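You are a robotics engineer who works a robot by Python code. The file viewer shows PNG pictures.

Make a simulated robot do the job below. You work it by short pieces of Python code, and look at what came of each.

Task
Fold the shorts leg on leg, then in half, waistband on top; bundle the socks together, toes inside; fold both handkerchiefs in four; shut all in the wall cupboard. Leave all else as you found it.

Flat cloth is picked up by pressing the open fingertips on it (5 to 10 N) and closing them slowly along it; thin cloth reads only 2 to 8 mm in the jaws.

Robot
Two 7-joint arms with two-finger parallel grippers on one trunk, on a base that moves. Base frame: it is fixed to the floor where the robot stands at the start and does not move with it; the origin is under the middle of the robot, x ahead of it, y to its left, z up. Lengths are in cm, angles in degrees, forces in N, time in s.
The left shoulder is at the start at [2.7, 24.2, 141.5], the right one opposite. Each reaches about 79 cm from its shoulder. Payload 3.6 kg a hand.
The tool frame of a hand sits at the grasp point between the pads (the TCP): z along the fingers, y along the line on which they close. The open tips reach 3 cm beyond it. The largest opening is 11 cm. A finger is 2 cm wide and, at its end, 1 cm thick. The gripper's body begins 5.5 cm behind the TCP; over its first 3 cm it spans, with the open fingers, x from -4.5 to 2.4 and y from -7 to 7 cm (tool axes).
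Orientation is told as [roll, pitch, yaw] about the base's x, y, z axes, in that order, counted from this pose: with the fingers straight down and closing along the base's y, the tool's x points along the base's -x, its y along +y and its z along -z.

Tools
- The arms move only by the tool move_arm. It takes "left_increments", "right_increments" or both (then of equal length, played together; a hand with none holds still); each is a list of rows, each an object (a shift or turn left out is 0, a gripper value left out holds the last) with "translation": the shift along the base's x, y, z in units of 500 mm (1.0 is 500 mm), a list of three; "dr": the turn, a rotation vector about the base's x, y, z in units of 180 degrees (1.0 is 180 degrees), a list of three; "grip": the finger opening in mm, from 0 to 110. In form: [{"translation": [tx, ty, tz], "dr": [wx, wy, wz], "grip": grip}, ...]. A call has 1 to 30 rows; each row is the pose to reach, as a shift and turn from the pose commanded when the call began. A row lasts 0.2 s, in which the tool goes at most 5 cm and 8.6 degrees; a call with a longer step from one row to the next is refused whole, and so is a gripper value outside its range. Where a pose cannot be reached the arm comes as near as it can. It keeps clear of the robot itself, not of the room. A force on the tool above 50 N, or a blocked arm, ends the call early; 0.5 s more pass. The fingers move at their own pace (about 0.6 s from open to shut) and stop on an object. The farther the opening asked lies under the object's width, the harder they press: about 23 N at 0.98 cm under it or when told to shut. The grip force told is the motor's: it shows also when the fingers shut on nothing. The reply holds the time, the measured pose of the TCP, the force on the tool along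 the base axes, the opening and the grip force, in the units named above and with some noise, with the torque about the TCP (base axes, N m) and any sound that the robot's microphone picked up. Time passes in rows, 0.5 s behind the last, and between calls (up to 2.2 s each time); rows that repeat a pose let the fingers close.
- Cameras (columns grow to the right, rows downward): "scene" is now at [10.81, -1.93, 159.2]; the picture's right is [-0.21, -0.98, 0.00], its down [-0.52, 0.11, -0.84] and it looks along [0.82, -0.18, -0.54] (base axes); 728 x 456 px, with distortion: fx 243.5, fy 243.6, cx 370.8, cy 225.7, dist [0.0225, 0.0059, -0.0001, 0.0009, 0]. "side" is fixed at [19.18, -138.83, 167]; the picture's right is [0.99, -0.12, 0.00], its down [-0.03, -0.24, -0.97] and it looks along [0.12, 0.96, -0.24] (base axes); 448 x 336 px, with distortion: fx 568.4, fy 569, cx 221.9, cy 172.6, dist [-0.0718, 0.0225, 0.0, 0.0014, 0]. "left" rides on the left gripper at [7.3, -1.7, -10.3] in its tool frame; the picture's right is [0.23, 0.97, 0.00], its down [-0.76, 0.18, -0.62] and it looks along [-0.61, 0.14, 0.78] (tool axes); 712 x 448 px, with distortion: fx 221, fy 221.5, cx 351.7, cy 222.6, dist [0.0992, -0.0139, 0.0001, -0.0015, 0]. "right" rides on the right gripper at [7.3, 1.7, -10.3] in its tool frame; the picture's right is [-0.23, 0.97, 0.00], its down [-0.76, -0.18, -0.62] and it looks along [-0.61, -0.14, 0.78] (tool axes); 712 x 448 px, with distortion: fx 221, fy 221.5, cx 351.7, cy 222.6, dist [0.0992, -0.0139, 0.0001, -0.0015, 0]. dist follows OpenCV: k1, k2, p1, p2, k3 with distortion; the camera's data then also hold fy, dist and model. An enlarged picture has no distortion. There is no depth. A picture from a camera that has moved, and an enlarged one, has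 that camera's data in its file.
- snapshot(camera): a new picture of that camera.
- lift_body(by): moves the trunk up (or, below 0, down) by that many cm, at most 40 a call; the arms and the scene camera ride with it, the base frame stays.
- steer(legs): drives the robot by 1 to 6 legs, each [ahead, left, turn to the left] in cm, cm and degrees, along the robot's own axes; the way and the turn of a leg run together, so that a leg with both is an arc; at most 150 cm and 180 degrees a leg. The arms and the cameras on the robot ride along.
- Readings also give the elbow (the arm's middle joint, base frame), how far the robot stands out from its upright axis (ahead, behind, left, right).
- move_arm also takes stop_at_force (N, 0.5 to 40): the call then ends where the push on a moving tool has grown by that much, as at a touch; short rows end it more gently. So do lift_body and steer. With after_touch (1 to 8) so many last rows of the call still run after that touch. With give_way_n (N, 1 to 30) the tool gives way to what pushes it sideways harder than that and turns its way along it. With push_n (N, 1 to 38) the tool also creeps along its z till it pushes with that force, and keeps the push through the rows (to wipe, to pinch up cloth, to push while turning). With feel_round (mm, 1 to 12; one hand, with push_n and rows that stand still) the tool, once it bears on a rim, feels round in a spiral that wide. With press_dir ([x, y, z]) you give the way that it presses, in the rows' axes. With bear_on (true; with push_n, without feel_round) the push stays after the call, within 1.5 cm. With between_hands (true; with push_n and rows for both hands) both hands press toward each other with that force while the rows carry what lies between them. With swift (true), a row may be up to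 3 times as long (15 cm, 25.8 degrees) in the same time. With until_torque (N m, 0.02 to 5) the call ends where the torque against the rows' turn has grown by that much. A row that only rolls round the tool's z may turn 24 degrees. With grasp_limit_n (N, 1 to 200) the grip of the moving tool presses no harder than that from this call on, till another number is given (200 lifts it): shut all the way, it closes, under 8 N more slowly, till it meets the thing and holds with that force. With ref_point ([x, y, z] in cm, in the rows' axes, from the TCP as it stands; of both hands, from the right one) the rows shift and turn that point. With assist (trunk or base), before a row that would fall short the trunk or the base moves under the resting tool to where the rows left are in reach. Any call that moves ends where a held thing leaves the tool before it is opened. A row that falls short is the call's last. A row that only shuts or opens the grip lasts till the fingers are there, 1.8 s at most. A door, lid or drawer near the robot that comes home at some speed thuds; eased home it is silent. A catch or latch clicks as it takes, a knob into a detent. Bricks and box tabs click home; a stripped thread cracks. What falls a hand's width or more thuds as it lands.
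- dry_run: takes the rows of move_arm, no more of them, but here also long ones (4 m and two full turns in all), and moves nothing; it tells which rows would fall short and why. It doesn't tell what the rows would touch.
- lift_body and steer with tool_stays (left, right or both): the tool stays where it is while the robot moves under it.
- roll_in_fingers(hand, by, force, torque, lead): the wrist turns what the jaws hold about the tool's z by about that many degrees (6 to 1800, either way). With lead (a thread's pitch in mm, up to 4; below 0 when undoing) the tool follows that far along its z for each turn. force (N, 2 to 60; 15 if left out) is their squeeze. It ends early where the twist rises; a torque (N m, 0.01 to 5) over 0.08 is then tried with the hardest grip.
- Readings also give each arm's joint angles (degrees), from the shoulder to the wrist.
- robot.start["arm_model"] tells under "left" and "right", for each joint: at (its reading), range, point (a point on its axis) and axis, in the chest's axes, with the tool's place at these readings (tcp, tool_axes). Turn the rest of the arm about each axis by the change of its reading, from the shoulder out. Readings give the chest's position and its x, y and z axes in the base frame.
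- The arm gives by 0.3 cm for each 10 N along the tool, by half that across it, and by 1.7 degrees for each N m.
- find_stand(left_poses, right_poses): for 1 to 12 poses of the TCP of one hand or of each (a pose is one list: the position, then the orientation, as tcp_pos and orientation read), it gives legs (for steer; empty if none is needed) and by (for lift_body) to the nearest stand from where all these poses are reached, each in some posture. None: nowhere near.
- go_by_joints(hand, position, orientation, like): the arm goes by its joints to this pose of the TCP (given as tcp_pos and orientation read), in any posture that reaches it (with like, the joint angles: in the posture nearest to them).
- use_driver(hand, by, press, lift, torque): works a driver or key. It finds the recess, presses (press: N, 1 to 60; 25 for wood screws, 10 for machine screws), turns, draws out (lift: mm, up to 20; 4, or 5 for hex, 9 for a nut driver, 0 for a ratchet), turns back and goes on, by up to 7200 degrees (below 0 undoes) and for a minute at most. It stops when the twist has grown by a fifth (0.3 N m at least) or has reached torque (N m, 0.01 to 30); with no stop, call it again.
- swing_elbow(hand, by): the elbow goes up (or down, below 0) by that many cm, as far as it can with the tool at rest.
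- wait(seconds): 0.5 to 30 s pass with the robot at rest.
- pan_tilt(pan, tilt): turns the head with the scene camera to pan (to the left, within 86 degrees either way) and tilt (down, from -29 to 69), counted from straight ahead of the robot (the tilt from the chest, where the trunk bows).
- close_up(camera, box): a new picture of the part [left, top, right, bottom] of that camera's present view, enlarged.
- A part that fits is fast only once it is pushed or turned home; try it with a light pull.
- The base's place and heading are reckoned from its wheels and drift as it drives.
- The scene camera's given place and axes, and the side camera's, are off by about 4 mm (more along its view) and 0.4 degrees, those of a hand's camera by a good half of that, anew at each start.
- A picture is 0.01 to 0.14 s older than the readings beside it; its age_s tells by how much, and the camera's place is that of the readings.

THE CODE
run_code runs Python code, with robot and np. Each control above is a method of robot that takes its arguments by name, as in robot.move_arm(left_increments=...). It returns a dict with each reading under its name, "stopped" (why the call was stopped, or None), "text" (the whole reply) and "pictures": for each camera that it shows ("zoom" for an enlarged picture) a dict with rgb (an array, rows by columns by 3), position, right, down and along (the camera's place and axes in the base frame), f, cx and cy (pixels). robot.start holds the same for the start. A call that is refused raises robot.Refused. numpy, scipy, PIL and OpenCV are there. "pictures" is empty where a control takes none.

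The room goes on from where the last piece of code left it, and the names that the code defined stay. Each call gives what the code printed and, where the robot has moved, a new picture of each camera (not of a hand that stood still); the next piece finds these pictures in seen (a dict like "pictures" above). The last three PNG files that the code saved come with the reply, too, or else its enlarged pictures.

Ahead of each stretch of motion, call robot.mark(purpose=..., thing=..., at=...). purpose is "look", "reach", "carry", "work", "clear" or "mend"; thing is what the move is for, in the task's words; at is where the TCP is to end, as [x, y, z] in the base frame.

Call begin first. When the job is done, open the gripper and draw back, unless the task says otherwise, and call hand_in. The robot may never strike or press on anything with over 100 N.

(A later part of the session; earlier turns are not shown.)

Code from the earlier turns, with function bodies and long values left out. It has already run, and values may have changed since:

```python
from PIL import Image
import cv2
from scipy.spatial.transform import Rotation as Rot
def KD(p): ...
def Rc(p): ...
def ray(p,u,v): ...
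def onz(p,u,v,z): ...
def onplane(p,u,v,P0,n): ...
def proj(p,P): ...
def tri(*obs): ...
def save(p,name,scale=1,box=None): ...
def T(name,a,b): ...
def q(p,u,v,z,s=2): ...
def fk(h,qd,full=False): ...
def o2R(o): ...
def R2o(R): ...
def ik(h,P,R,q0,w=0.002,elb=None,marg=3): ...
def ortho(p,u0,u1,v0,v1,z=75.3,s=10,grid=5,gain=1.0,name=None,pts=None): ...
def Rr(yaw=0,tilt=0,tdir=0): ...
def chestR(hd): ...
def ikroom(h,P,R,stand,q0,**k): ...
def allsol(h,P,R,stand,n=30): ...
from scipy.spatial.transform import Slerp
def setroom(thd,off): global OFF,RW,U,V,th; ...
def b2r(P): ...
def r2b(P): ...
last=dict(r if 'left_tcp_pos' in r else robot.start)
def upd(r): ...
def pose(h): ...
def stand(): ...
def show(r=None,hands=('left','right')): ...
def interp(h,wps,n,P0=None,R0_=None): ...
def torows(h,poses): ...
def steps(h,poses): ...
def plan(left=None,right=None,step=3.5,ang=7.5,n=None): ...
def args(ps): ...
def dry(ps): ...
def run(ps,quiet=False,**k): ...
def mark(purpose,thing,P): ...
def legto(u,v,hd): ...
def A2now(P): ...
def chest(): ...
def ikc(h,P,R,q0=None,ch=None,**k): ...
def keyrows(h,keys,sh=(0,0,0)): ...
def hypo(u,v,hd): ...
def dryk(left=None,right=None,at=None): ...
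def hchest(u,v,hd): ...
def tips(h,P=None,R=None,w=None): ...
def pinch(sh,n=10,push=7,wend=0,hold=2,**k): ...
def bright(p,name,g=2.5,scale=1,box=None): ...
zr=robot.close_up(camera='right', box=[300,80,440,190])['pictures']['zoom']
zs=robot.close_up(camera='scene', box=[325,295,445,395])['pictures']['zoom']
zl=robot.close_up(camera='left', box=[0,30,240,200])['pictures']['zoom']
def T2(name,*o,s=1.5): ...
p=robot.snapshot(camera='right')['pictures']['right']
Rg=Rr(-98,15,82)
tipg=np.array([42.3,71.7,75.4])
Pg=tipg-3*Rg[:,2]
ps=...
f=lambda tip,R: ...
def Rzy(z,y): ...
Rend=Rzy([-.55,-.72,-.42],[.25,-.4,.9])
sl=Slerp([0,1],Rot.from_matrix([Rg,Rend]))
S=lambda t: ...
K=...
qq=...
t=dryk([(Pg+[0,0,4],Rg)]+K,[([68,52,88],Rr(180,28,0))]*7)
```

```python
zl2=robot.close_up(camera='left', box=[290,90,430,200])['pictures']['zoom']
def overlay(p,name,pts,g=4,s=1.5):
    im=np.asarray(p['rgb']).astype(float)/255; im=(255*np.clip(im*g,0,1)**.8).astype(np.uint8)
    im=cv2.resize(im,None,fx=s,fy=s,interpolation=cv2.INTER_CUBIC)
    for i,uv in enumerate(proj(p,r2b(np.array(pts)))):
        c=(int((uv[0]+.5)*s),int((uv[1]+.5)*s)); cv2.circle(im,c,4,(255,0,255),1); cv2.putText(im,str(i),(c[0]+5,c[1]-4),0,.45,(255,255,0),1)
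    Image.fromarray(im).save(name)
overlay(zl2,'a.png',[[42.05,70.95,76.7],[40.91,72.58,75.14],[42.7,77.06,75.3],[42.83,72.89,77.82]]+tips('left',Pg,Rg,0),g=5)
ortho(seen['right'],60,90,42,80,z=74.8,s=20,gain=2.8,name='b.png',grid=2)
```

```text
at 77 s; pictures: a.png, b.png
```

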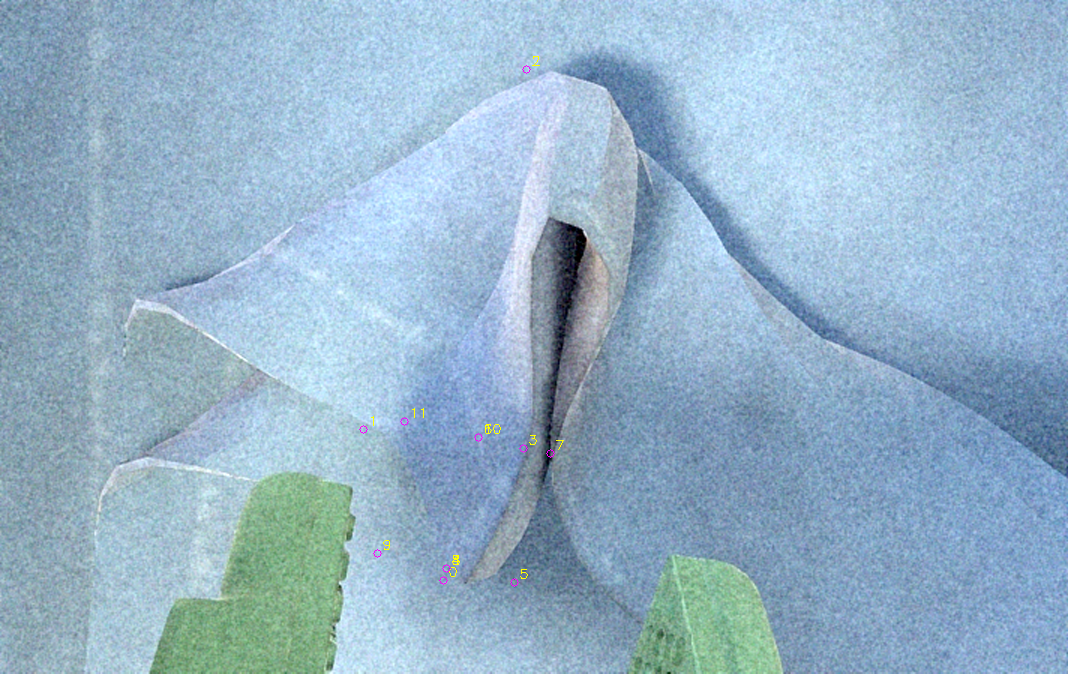

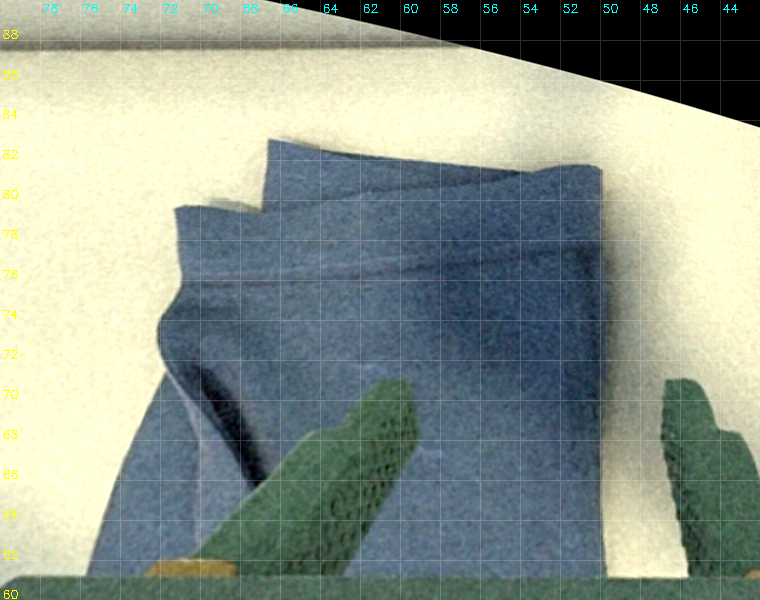

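```python
Rg=Rr(-100,8,80); tipg=np.array([42.5,71.4,75.8]); Pg=tipg-3*Rg[:,2]
Rw=Rr(184,30,4); Pw=np.array([77.6,69.6,77.4])
ps=plan(left=[(.5,Pg+[0,0,1.5],Rg,26),(1,Pg,Rg,26)],right=[(.6,Pw+[-2,-4,5],Rw,45),(1,Pw+[0,0,1.6],Rw,30)],step=3)
d=dry(ps)
mark('mend','shorts',Pg)
run(ps)
r=upd(robot.move_arm(left_increments=[{'grip':0}])); show(r,('left',))
ortho(robot.snapshot(camera='right')['pictures']['right'],70,88,60,78,z=74.5,s=36,gain=2.8,name='b.png',grid=2,pts=tips('right'))
zl2=robot.close_up(camera='left', box=[270,80,450,220])['pictures']['zoom']; bright(zl2,'a.png',5,1.5)
```

```text
DRY 11 every row is in reach
  > left joints allow a turn about the tool's z of: [250.0, -160.0]
  > right joints allow a turn about the tool's z of: [180.0, -70.0]
left P [42.49 71.03 78.74] z [ 0.02  0.14 -0.99] y [ 0.98 -0.18 -0.  ] w 2.62 gf 0.0 F [-0.31  0.44 -0.3 ] 
   q [107.5, -2.9, -103.1, 109.3, 120.2, -102.9, 46.9] elb [ 51.38  95.06 104.  ]
right P [77.64 69.67 78.98] z [ 0.5   0.04 -0.86] y [ 0.08 -1.    0.  ] w 2.97 gf 0.0 F [ 0.14 -0.17  0.5 ] 
   q [79.0, 6.8, -57.9, 67.8, 61.3, -95.1, -110.0] elb [46.54 50.05 91.11]
stand [  6.95  77.45  -2.6  105.06] t 79.3
  > left joints allow a turn about the tool's z of: [250.0, -160.0]
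left P [42.48 71.02 78.7 ] z [ 0.02  0.14 -0.99] y [ 0.98 -0.18 -0.  ] w 0.32 gf 23.5 F [ 0.03  0.32 -0.2 ] 
   q [107.4, -2.9, -103.1, 109.2, 120.2, -102.8, 46.8] elb [ 51.38  95.06 104.  ]
stand [  6.95  77.45  -2.6  105.06] t 80.5
at 81 s; pictures: scene, right, left, side, b.png, a.png
```

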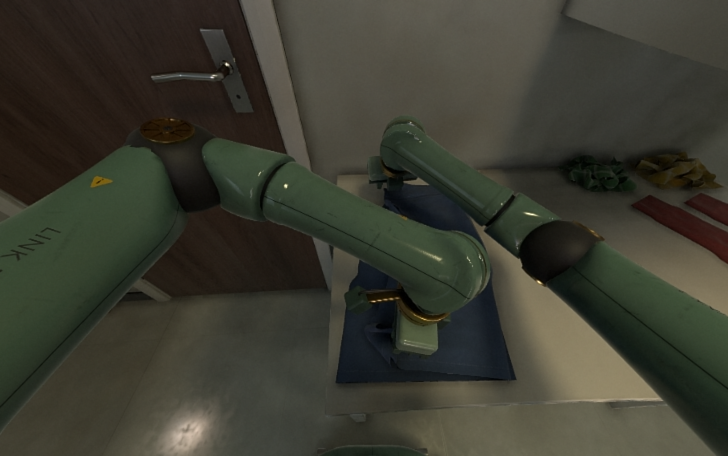

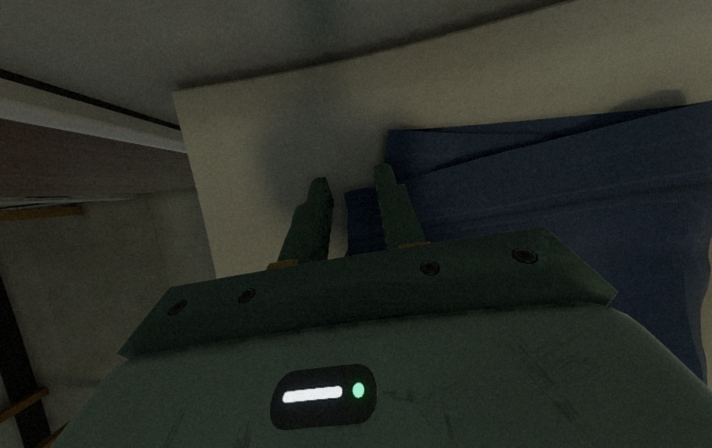

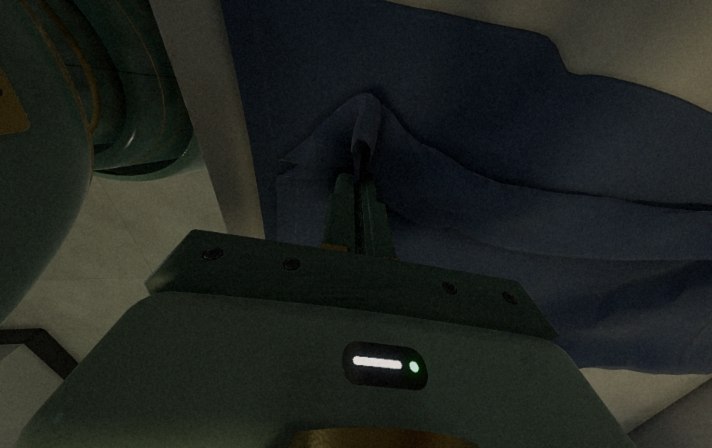

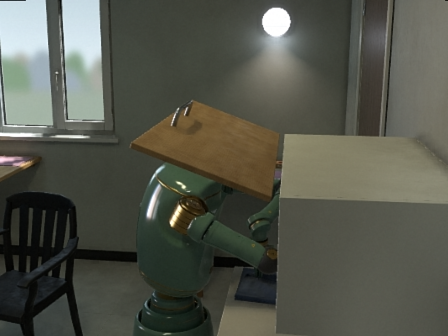

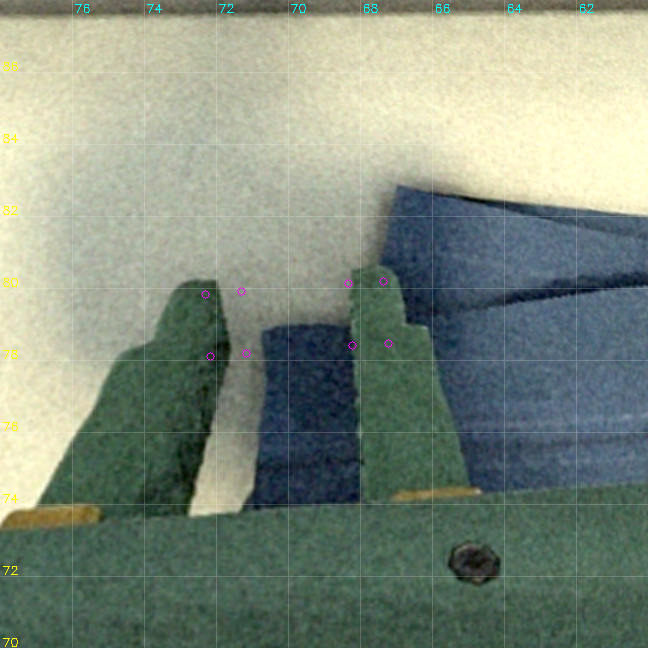

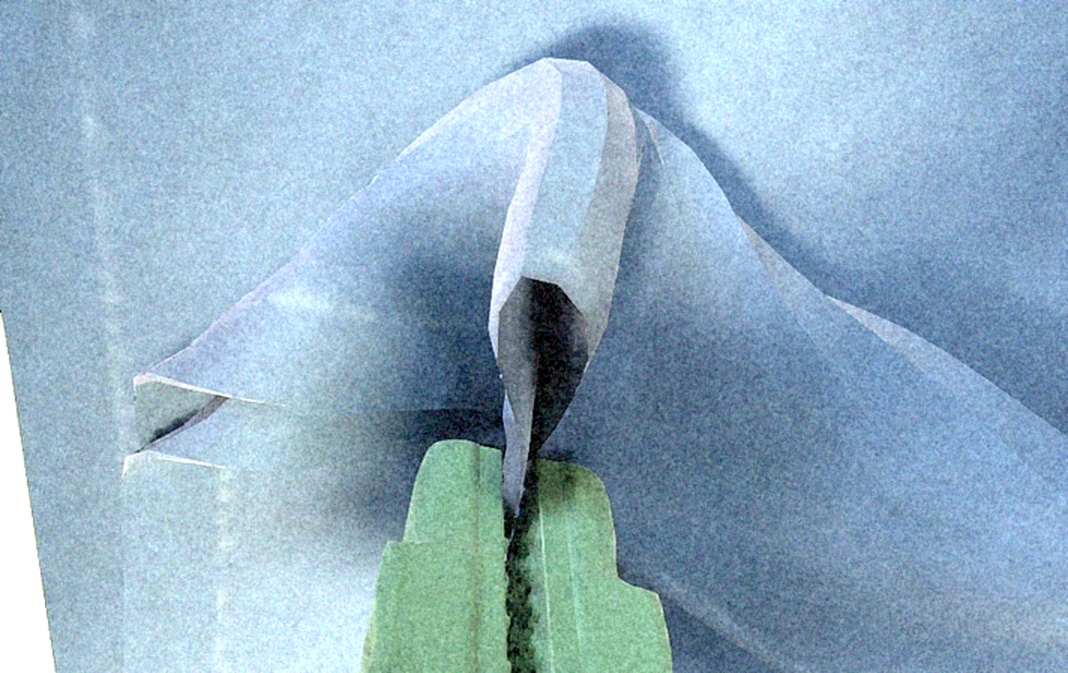

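```python
Rw2=Rot.from_rotvec(np.radians(-6)*np.array([1,0,0])).as_matrix()@Rr(180,28,0)
Pw=np.array([77.4,69.9,77.2])
print(np.array(tips('right',Pw,Rw2,4.0)))
mark('mend','shorts',Pw)
r=run(plan(right=[(.5,Pw+[0,0,1.0],Rw2,40),(1,Pw-[0,0,.5],Rw2,40)],n=4),stop_at_force=3)
r=upd(robot.move_arm(right_increments=[{}]*3,push_n=6,press_dir=[0,0,-1])); show(r,('right',))
print(np.array(tips('right')))
r=pinch({'right':[0,-1.8,0]},n=7,push=6)
zr=robot.close_up(camera='right', box=[270,90,450,250])['pictures']['zoom']; bright(zr,'a.png',3.5,1.5)
```

```text
[[77.93 67.59 74.31]
 [77.93 66.59 74.41]
 [79.69 67.68 75.24]
 [79.69 66.69 75.35]
 [77.93 71.56 73.89]
 [77.93 72.56 73.79]
 [79.69 71.66 74.82]
 [79.69 72.66 74.72]]
  > right joints allow a turn about the tool's z of: [170.0, -70.0]
right P [77.36 69.92 76.82] z [ 0.48 -0.09 -0.88] y [-0.   -0.99  0.1 ] w 3.99 gf 0.2 F [0.15 0.24 2.7 ] 
   q [79.4, 2.6, -60.9, 61.6, 58.3, -98.7, -105.1] elb [46.66 52.45 91.18]
stand [  6.95  77.45  -2.6  105.07] t 81.9
  > right joints allow a turn about the tool's z of: [170.0, -70.0]
right P [77.35 69.94 76.8 ] z [ 0.47 -0.09 -0.88] y [ 0.   -0.99  0.11] w 3.99 gf 0.4 F [-1.1  -0.57  6.  ] 
   q [79.5, 2.4, -60.9, 61.1, 58.4, -98.7, -105.4] elb [46.76 52.58 91.29]
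stand [  6.95  77.45  -2.6  105.07] t 82.7
[[77.89 67.63 73.91]
 [77.9  66.63 74.02]
 [79.66 67.73 74.85]
 [79.66 66.74 74.96]
 [77.88 71.59 73.49]
 [77.88 72.59 73.38]
 [79.65 71.7  74.43]
 [79.64 72.69 74.32]]
  > right joints allow a turn about the tool's z of: [190.0, -70.0]
right P [77.42 68.22 76.95] z [ 0.47 -0.09 -0.88] y [ 0.   -0.99  0.11] w 0.32 gf 19.9 F [0.21 2.11 6.6 ] 
   q [79.0, 5.1, -60.3, 63.8, 59.2, -99.2, -106.0] elb [46.59 51.09 91.  ]
stand [  6.95  77.45  -2.6  105.06] t 84.6
at 85 s; pictures: scene, right, side, a.png
```

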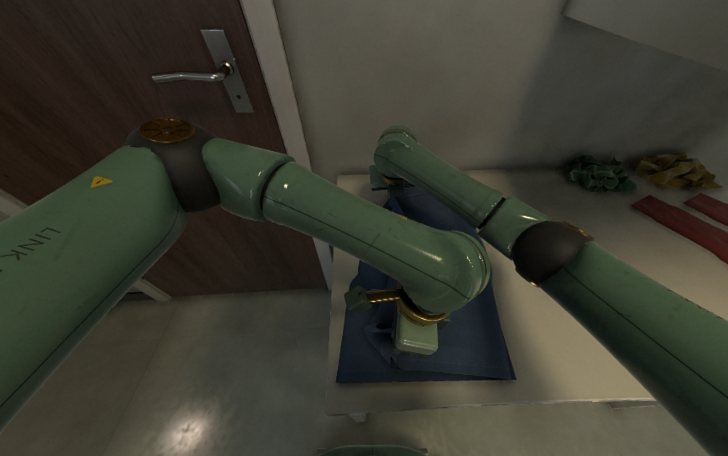

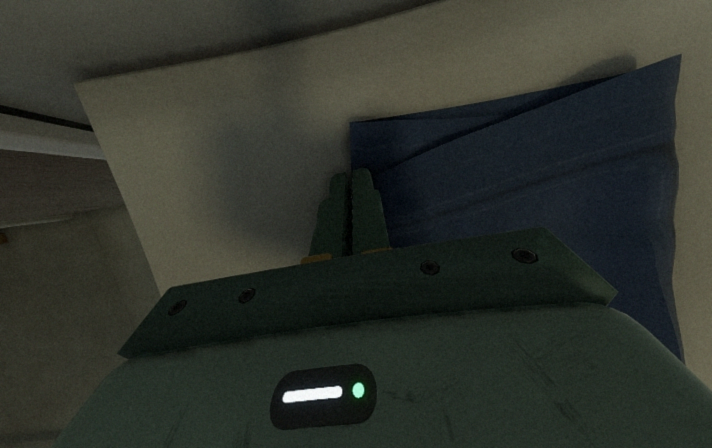

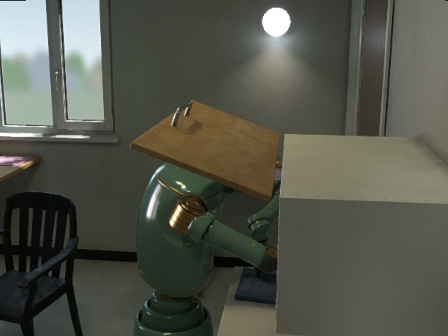

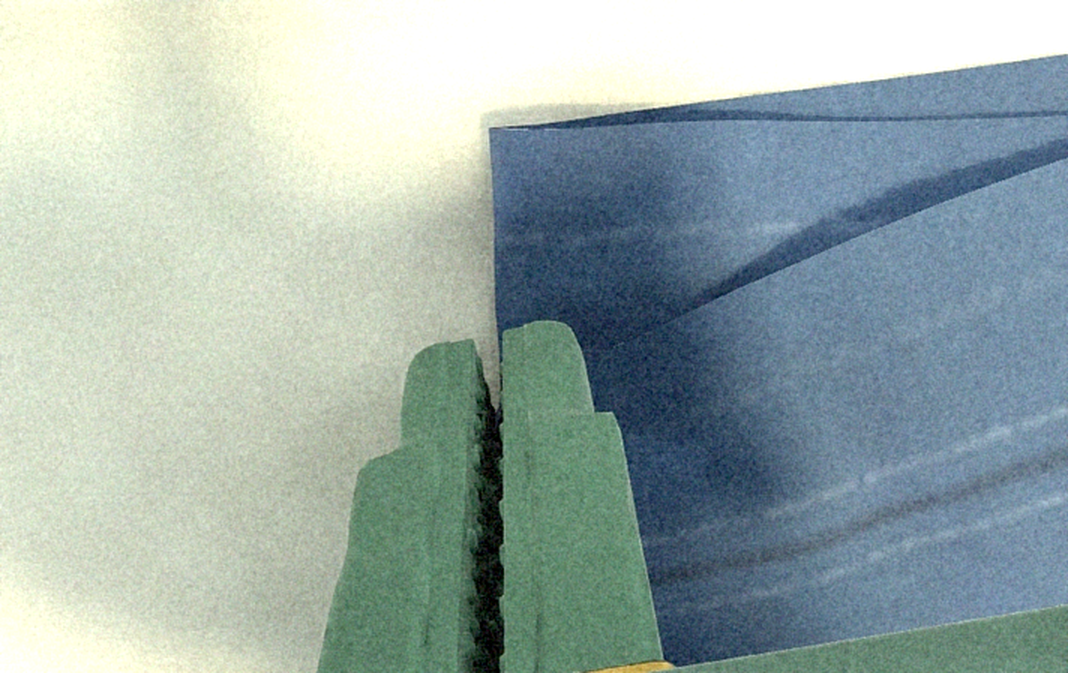

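```python
PL,RL=pose('left');PR,RR=pose('right')
sl=Slerp([0,1],Rot.from_matrix([RL,Rend])); S=lambda t: sl([t]).as_matrix()[0]
K=[f([40.3,72,80.5],S(.25)),f([37.5,73.5,86],S(.6)),f([35.6,76,86],S(.9))]
Rw3=Rot.from_rotvec(np.radians(-25)*np.array([1,0,0])).as_matrix()@Rr(180,28,0)
ps=plan(left=[(.28,)+K[0],(.66,)+K[1],(1,)+K[2]],right=[(.4,[78.2,67,80.5],RR),(1,[79.8,65,82.5],Rw3)],step=2,ang=6.5)
d=dry(ps)
if 'every row' in d['text']:
    mark('mend','shorts',K[2][0]); run(ps)
    z=robot.close_up(camera='scene', box=[280,150,580,420])['pictures']['zoom']; bright(z,'c.png',2.5,1.6)
```

```text
DRY 19 every row is in reach
  > left joints allow a turn about the tool's z of: [150.0, -310.0]
  > right joints allow a turn about the tool's z of: [310.0, -60.0]
left P [36.98 78.26 87.54] z [-0.45 -0.73 -0.51] y [ 0.23 -0.65  0.73] w 0.24 gf 23.0 F [ 0.58 -0.68 -0.1 ] 
   q [61.3, 41.7, -57.9, 137.4, 122.0, -75.0, -76.0] elb [ 39.96 118.93  87.71]
right P [79.74 64.84 82.25] z [ 0.46 -0.38 -0.8 ] y [-0.   -0.91  0.42] w 0.28 gf 20.5 F [-0.17  0.27 -0.3 ] 
   q [87.6, -0.2, -63.9, 52.7, 58.4, -111.6, -109.0] elb [48.26 53.97 95.32]
stand [  6.95  77.45  -2.6  105.09] t 89.0
at 89 s; pictures: scene, right, left, side, c.png
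```

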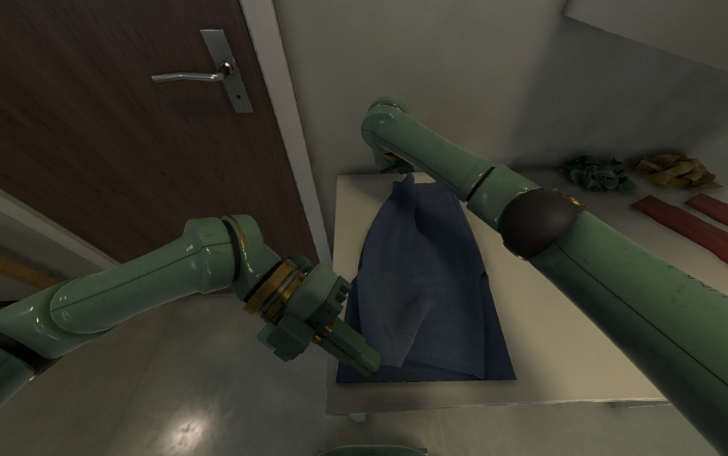

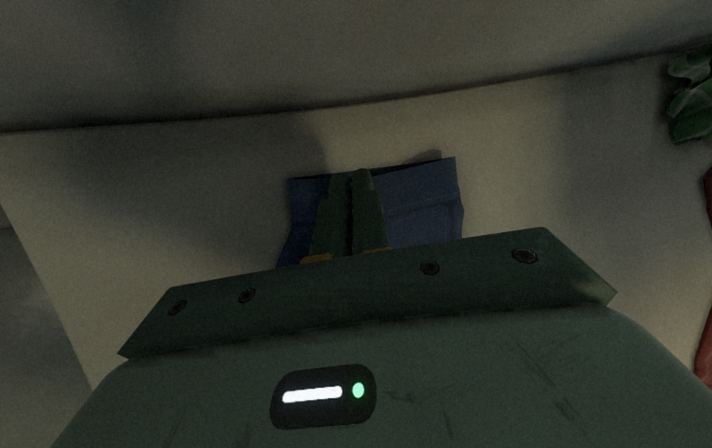

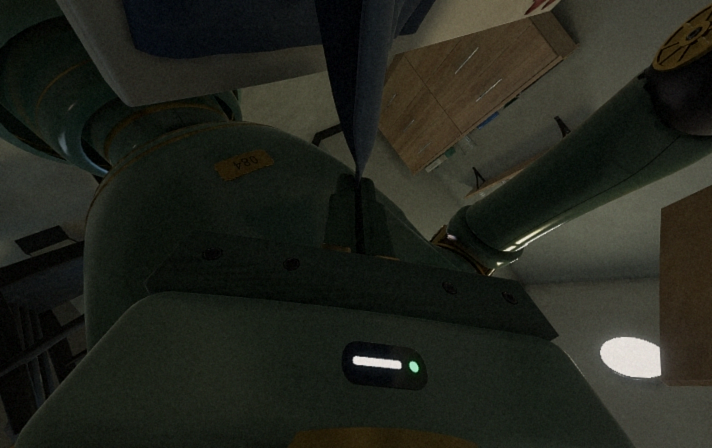

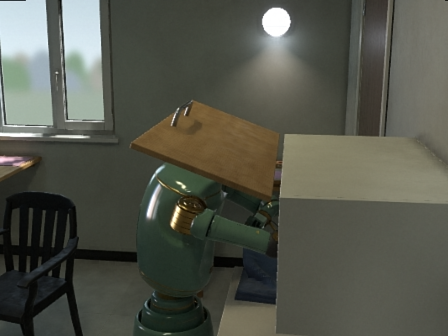

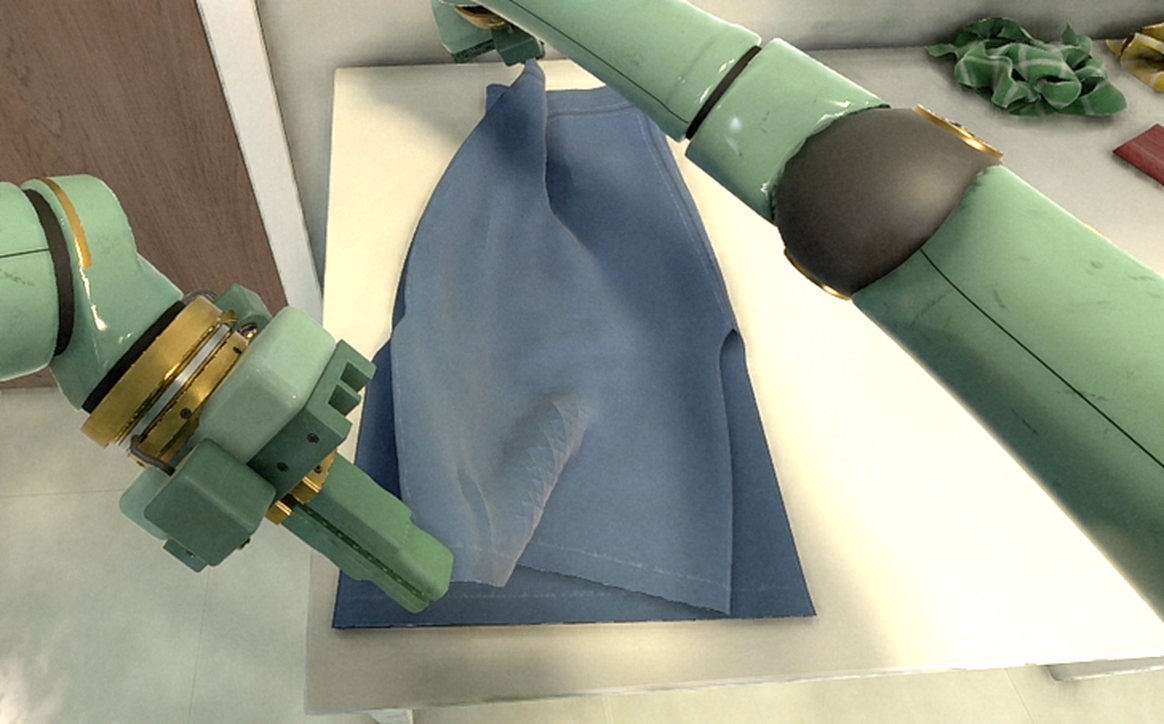

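```python
Rx=lambda a: Rot.from_rotvec(np.radians(a)*np.array([1,0,0])).as_matrix()
Ra=Rx(32)@Rend
K=[f([36.5,67,92.5],Rx(16)@Rend),f([38,57.5,98],Ra)]
ps=plan(left=[(.5,)+K[0],(1,)+K[1]],right=[(1,[79.6,60,86],Rx(-8)@Rr(180,30,0))],step=2.2,ang=6.5)
d=dry(ps)
qq,e,pts=ikc('right',[79.6,60,86],Rx(-8)@Rr(180,30,0)); print(pts[3],pts[5])
qq,e,pts=ikc('left',*K[1]); print(pts[3],pts[5],e)
if 'every row' in d['text']:
    mark('mend','shorts',K[1][0]); run(ps)
    z=robot.close_up(camera='side', box=[200,200,330,336])['pictures']['zoom']; bright(z,'b.png',3,1.5)
```

```text
DRY 13 every row is in reach
[47.33 46.14 94.58] [ 70.09  62.29 102.29]
[ 51.01  93.33 104.55] [ 50.11  66.07 114.24] 0.0014996633291738028
  > left joints allow a turn about the tool's z of: [150.0, -240.0]
  > right joints allow a turn about the tool's z of: [210.0, -60.0]
left P [ 39.61  58.65 100.2 ] z [-0.55 -0.39 -0.74] y [ 0.12 -0.91  0.39] w 0.24 gf 22.8 F [-0.05 -0.22 -0.8 ] 
   q [106.1, -6.3, -70.9, 89.7, 146.9, -94.4, -51.3] elb [ 50.99  93.32 104.89]
right P [79.62 60.02 85.91] z [ 0.5  -0.12 -0.86] y [ 0.   -0.99  0.14] w 0.28 gf 20.2 F [-0.26  0.24 -0.3 ] 
   q [85.1, 13.7, -53.5, 69.4, 67.7, -108.6, -111.0] elb [47.27 46.1  94.51]
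stand [  6.95  77.45  -2.6  105.09] t 93.3
at 93 s; pictures: scene, right, left, side, b.png
```

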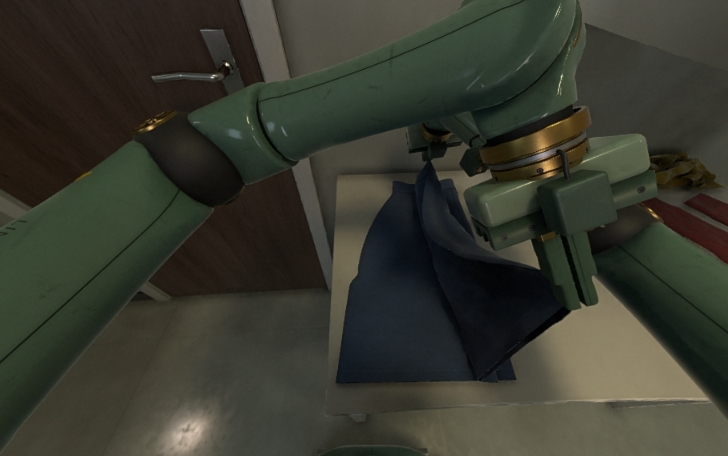

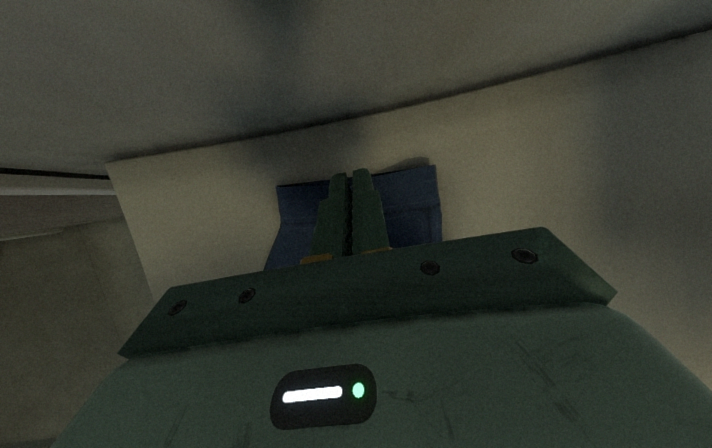

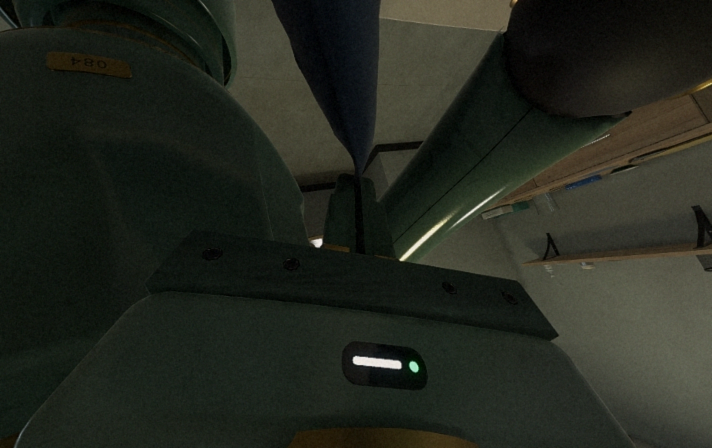

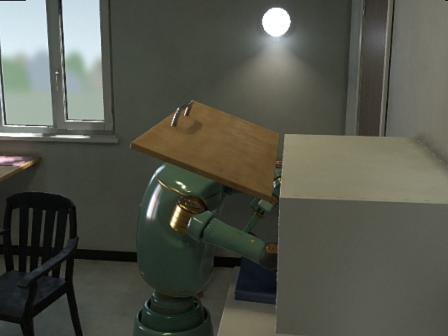

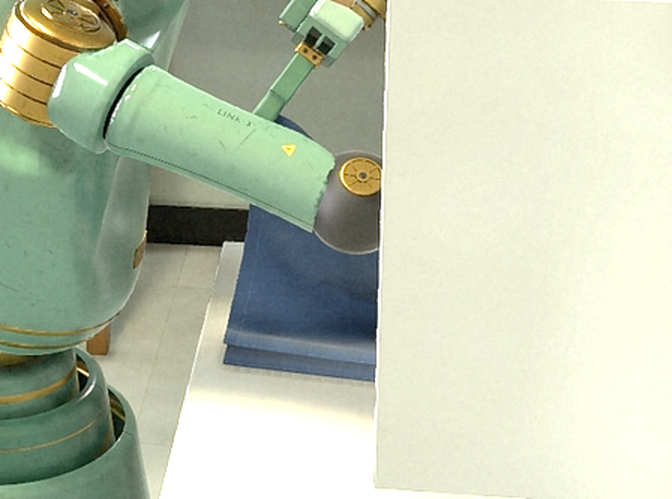

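```python
Rw4=Rr(185,32,14)
qq,e,pts=ikc('right',[78.5,57,86.5],Rw4); print(pts[3],pts[5])
ps=plan(left=[(1,)+f([38,53.5,99],Rx(36)@Rend)],right=[(1,[78.5,57,86.5],Rw4)],step=1.5,ang=5)
d=dry(ps)
if 'every row' in d['text']:
    run(ps)
    z=robot.close_up(camera='scene', box=[330,170,650,420])['pictures']['zoom']; bright(z,'c.png',3,1.6)
    ortho(z,30,60,44,84,z=74.3,s=18,gain=2.5,name='b.png',grid=2)
```

```text
[45.03 41.17 92.75] [ 68.72  54.56 102.6 ]
DRY 4 every row is in reach
  > left joints allow a turn about the tool's z of: [140.0, -230.0]
  > right joints allow a turn about the tool's z of: [330.0, -50.0]
left P [ 39.68  54.47 101.24] z [-0.55 -0.34 -0.76] y [ 0.12 -0.94  0.32] w 0.24 gf 22.8 F [-0.1  -0.02 -0.5 ] 
   q [110.6, -15.7, -71.8, 75.6, 151.2, -99.2, -51.0] elb [ 49.18  88.44 107.2 ]
right P [78.51 57.   86.52] z [ 0.51  0.13 -0.85] y [ 0.11 -0.99 -0.09] w 0.28 gf 20.1 F [ 0.17  0.14 -0.1 ] 
   q [79.9, 23.3, -45.7, 77.8, 75.9, -99.5, -121.1] elb [45.01 41.04 92.89]
stand [  6.95  77.45  -2.6  105.09] t 96.1
at 96 s; pictures: scene, right, left, side, c.png, b.png
```

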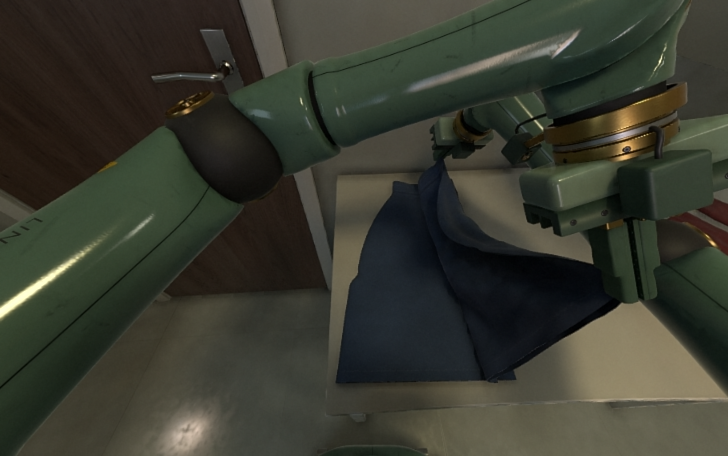

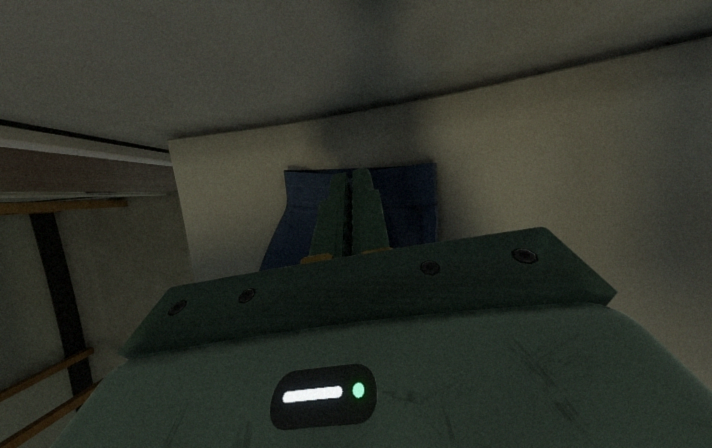

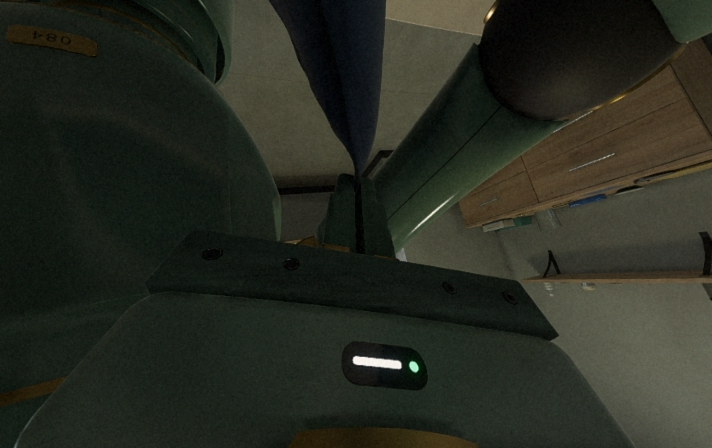

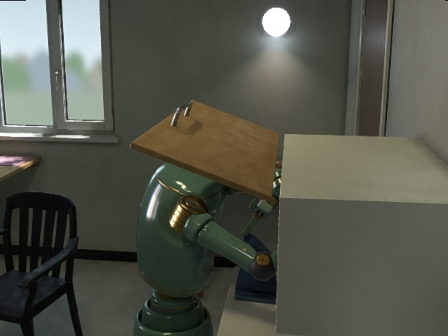

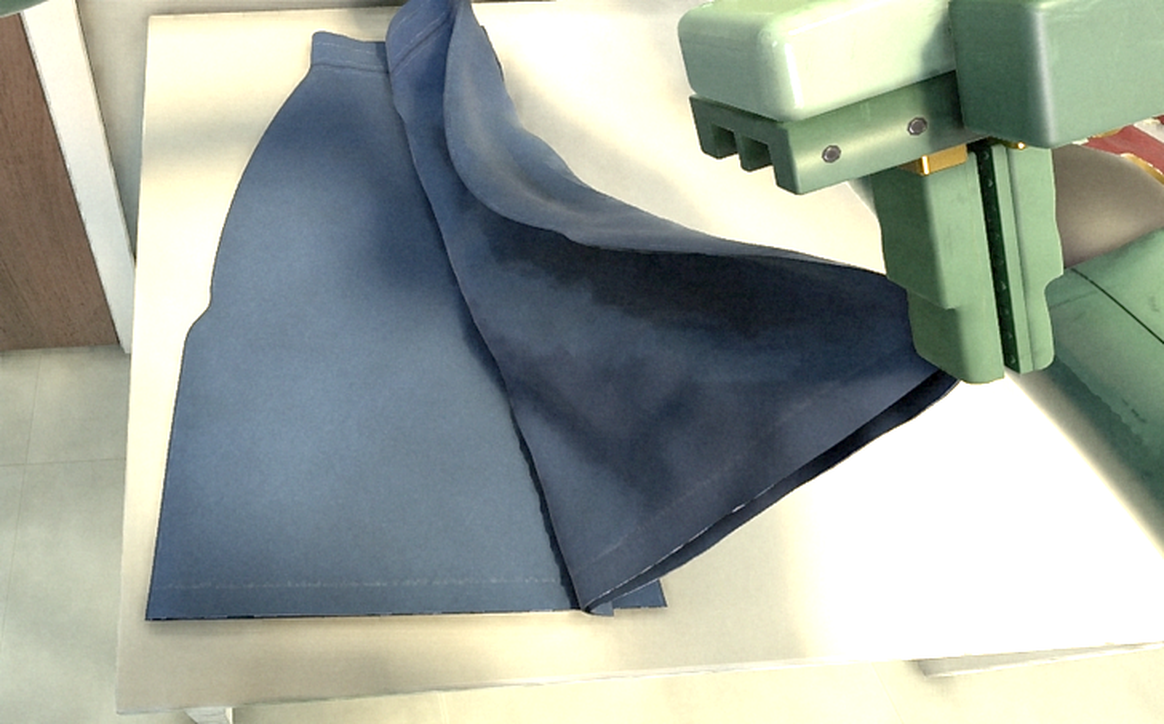

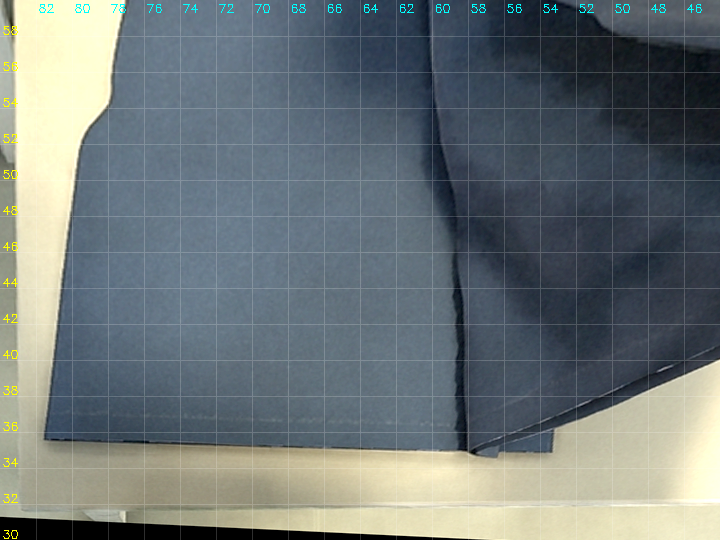

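```python
K=[(.1,)+f([38,53.5,101],Rx(36)@Rend),(.35,)+f([37.2,59.5,96],Rx(28)@Rend),(.62,)+f([36.3,68.5,87.5],Rx(14)@Rend),(.85,)+f([35.8,76.5,80],Rx(3)@Rend),(1,)+f([35.7,80.6,76.8],Rend)]
Rw5=Rx(-25)@Rr(180,28,0)
ps=plan(left=K,right=[(.1,[78.5,57,86.5],Rw4),(.6,[80,61.5,82.5],Rx(-15)@Rr(180,30,0)),(1,[80.7,65.3,78.7],Rw5)],step=2.6,ang=6)
d=dry(ps)
if 'every row' in d['text']:
    mark('mend','shorts',K[-1][1]); run(ps)
    z=robot.close_up(camera='scene', box=[280,150,580,420])['pictures']['zoom']; bright(z,'c.png',2.5,1.6)
    ortho(seen['right'],66,90,42,76,z=74.5,s=20,gain=2.8,name='b.png',grid=2,pts=tips('right'))
```

```text
DRY 24 every row is in reach
  > left joints allow a turn about the tool's z of: [110.0, -330.0]
  > right joints allow a turn about the tool's z of: [310.0, -60.0]
left P [37.38 82.78 78.12] z [-0.55 -0.72 -0.42] y [ 0.13 -0.58  0.81] w 0.24 gf 22.9 F [ 0.55 -0.59 -0.1 ] 
   q [45.4, 47.6, -56.6, 124.8, 131.9, -80.5, -111.5] elb [ 33.82 121.76  85.11]
right P [80.68 65.24 78.71] z [ 0.47 -0.37 -0.8 ] y [ 0.   -0.9   0.43] w 0.28 gf 20.5 F [-0.46 -0.21  0.2 ] 
   q [86.4, -3.2, -65.5, 44.6, 52.5, -101.9, -113.6] elb [47.94 55.62 94.6 ]
stand [  6.95  77.45  -2.6  105.  ] t 102.5
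at 102 s; pictures: scene, right, left, side, c.png, b.png
```

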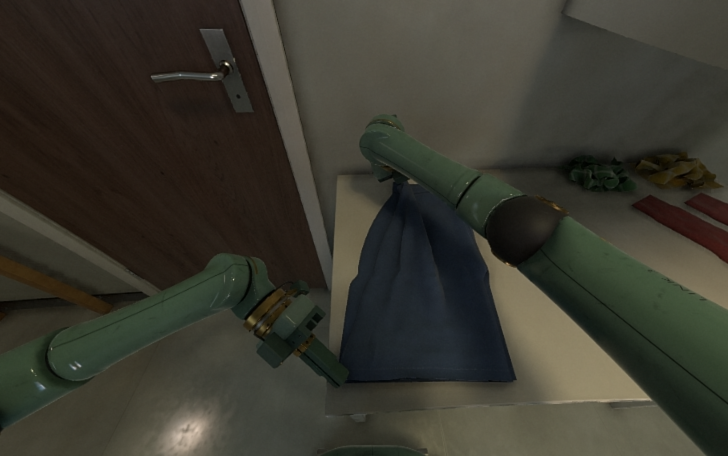

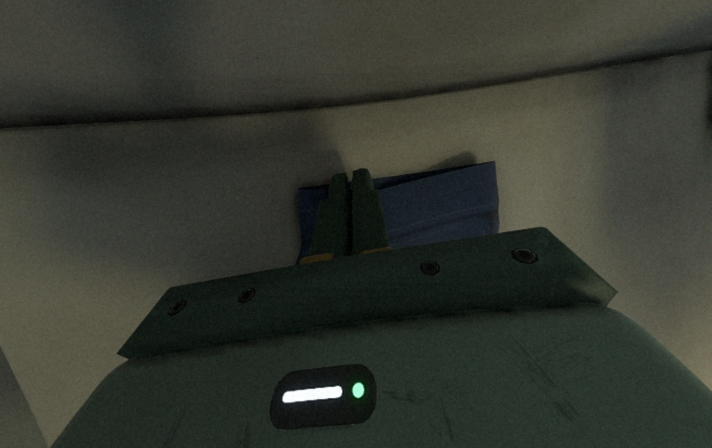

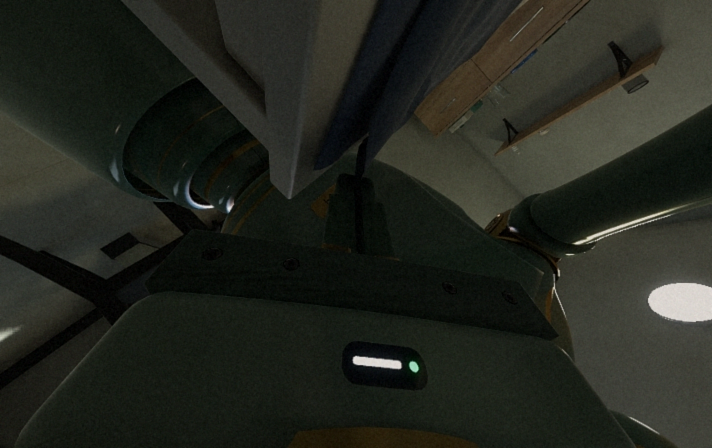

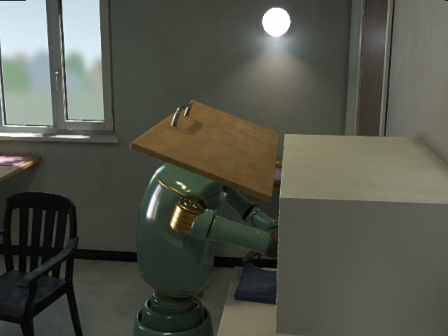

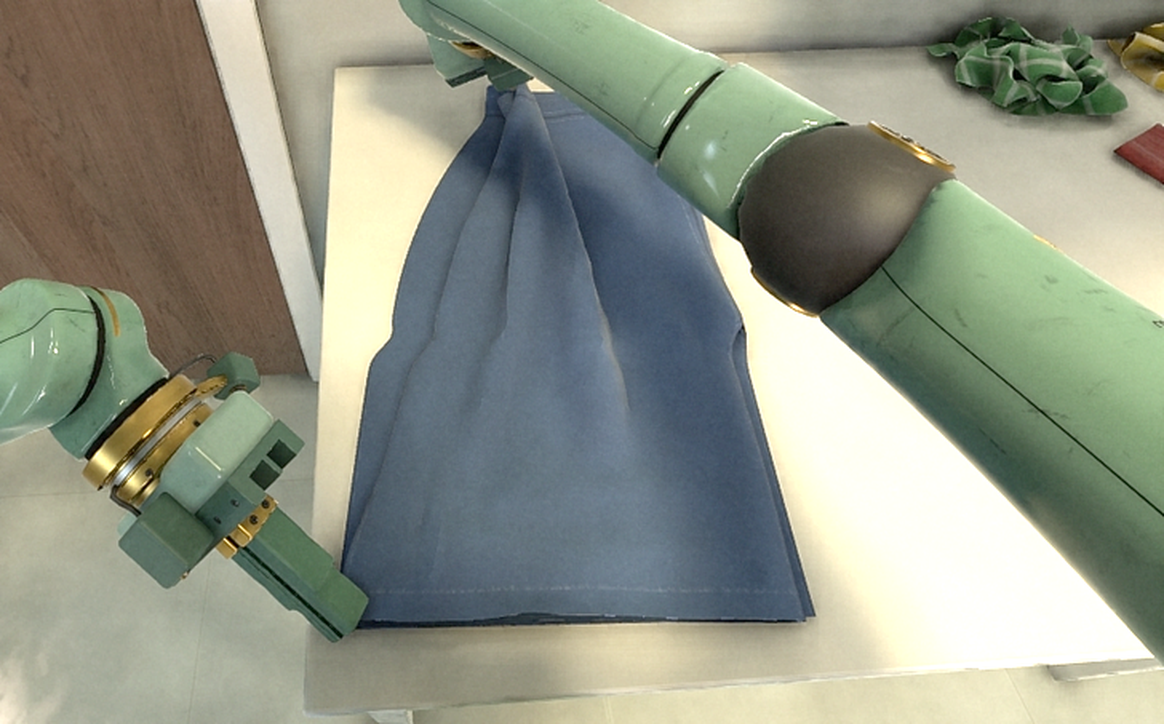

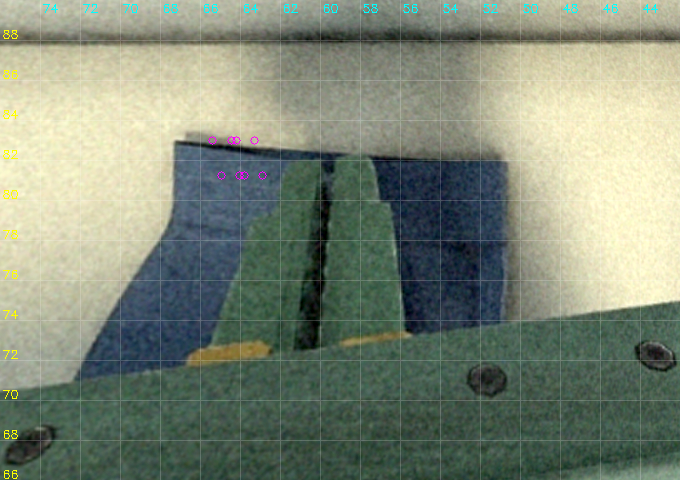

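```python
Rw6=Rx(-28)@Rr(180,28,0)
Kl=[(.45,)+f([36.2,72.5,83.5],Rx(10)@Rend),(1,)+f([37,63,92.5],Rx(22)@Rend)]
Kr=[(.45,)+f([81.3,57,83],Rw6),(1,)+f([80.6,47.5,89.6],Rw6)]
for k in Kr:
    qq,e,pts=ikc('right',k[1],k[2]); print(e,pts[3],pts[5])
ps=plan(left=Kl,right=Kr,step=2.8,ang=6)
d=dry(ps)
if 'every row' in d['text']:
    mark('mend','shorts',Kr[-1][1]); run(ps)
    ortho(seen['right'],66,90,38,76,z=74.5,s=20,gain=2.8,name='b.png',grid=2,pts=tips('right'))
```

```text
0.000702024909781788 [48.13 49.02 95.24] [ 70.97  66.11 100.14]
0.0009347208775315396 [47.04 41.96 97.58] [ 70.27  56.61 106.74]
DRY 11 every row is in reach
  > left joints allow a turn about the tool's z of: [160.0, -270.0]
  > right joints allow a turn about the tool's z of: [310.0, -60.0]
left P [38.58 64.56 94.52] z [-0.55 -0.52 -0.66] y [ 0.12 -0.83  0.55] w 0.24 gf 22.9 F [ 0.12 -0.49 -0.6 ] 
   q [90.5, 8.3, -69.5, 111.0, 132.6, -85.1, -57.1] elb [ 50.89 101.32  96.61]
right P [79.19 48.79 91.88] z [ 0.47 -0.42 -0.78] y [ 0.   -0.88  0.47] w 0.28 gf 19.9 F [-0.46  0.2  -0.8 ] 
   q [89.9, 21.1, -53.5, 71.5, 68.6, -124.7, -117.1] elb [47.   42.24 97.4 ]
stand [  6.95  77.45  -2.6  105.13] t 105.3
at 105 s; pictures: scene, right, left, side, b.png
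```

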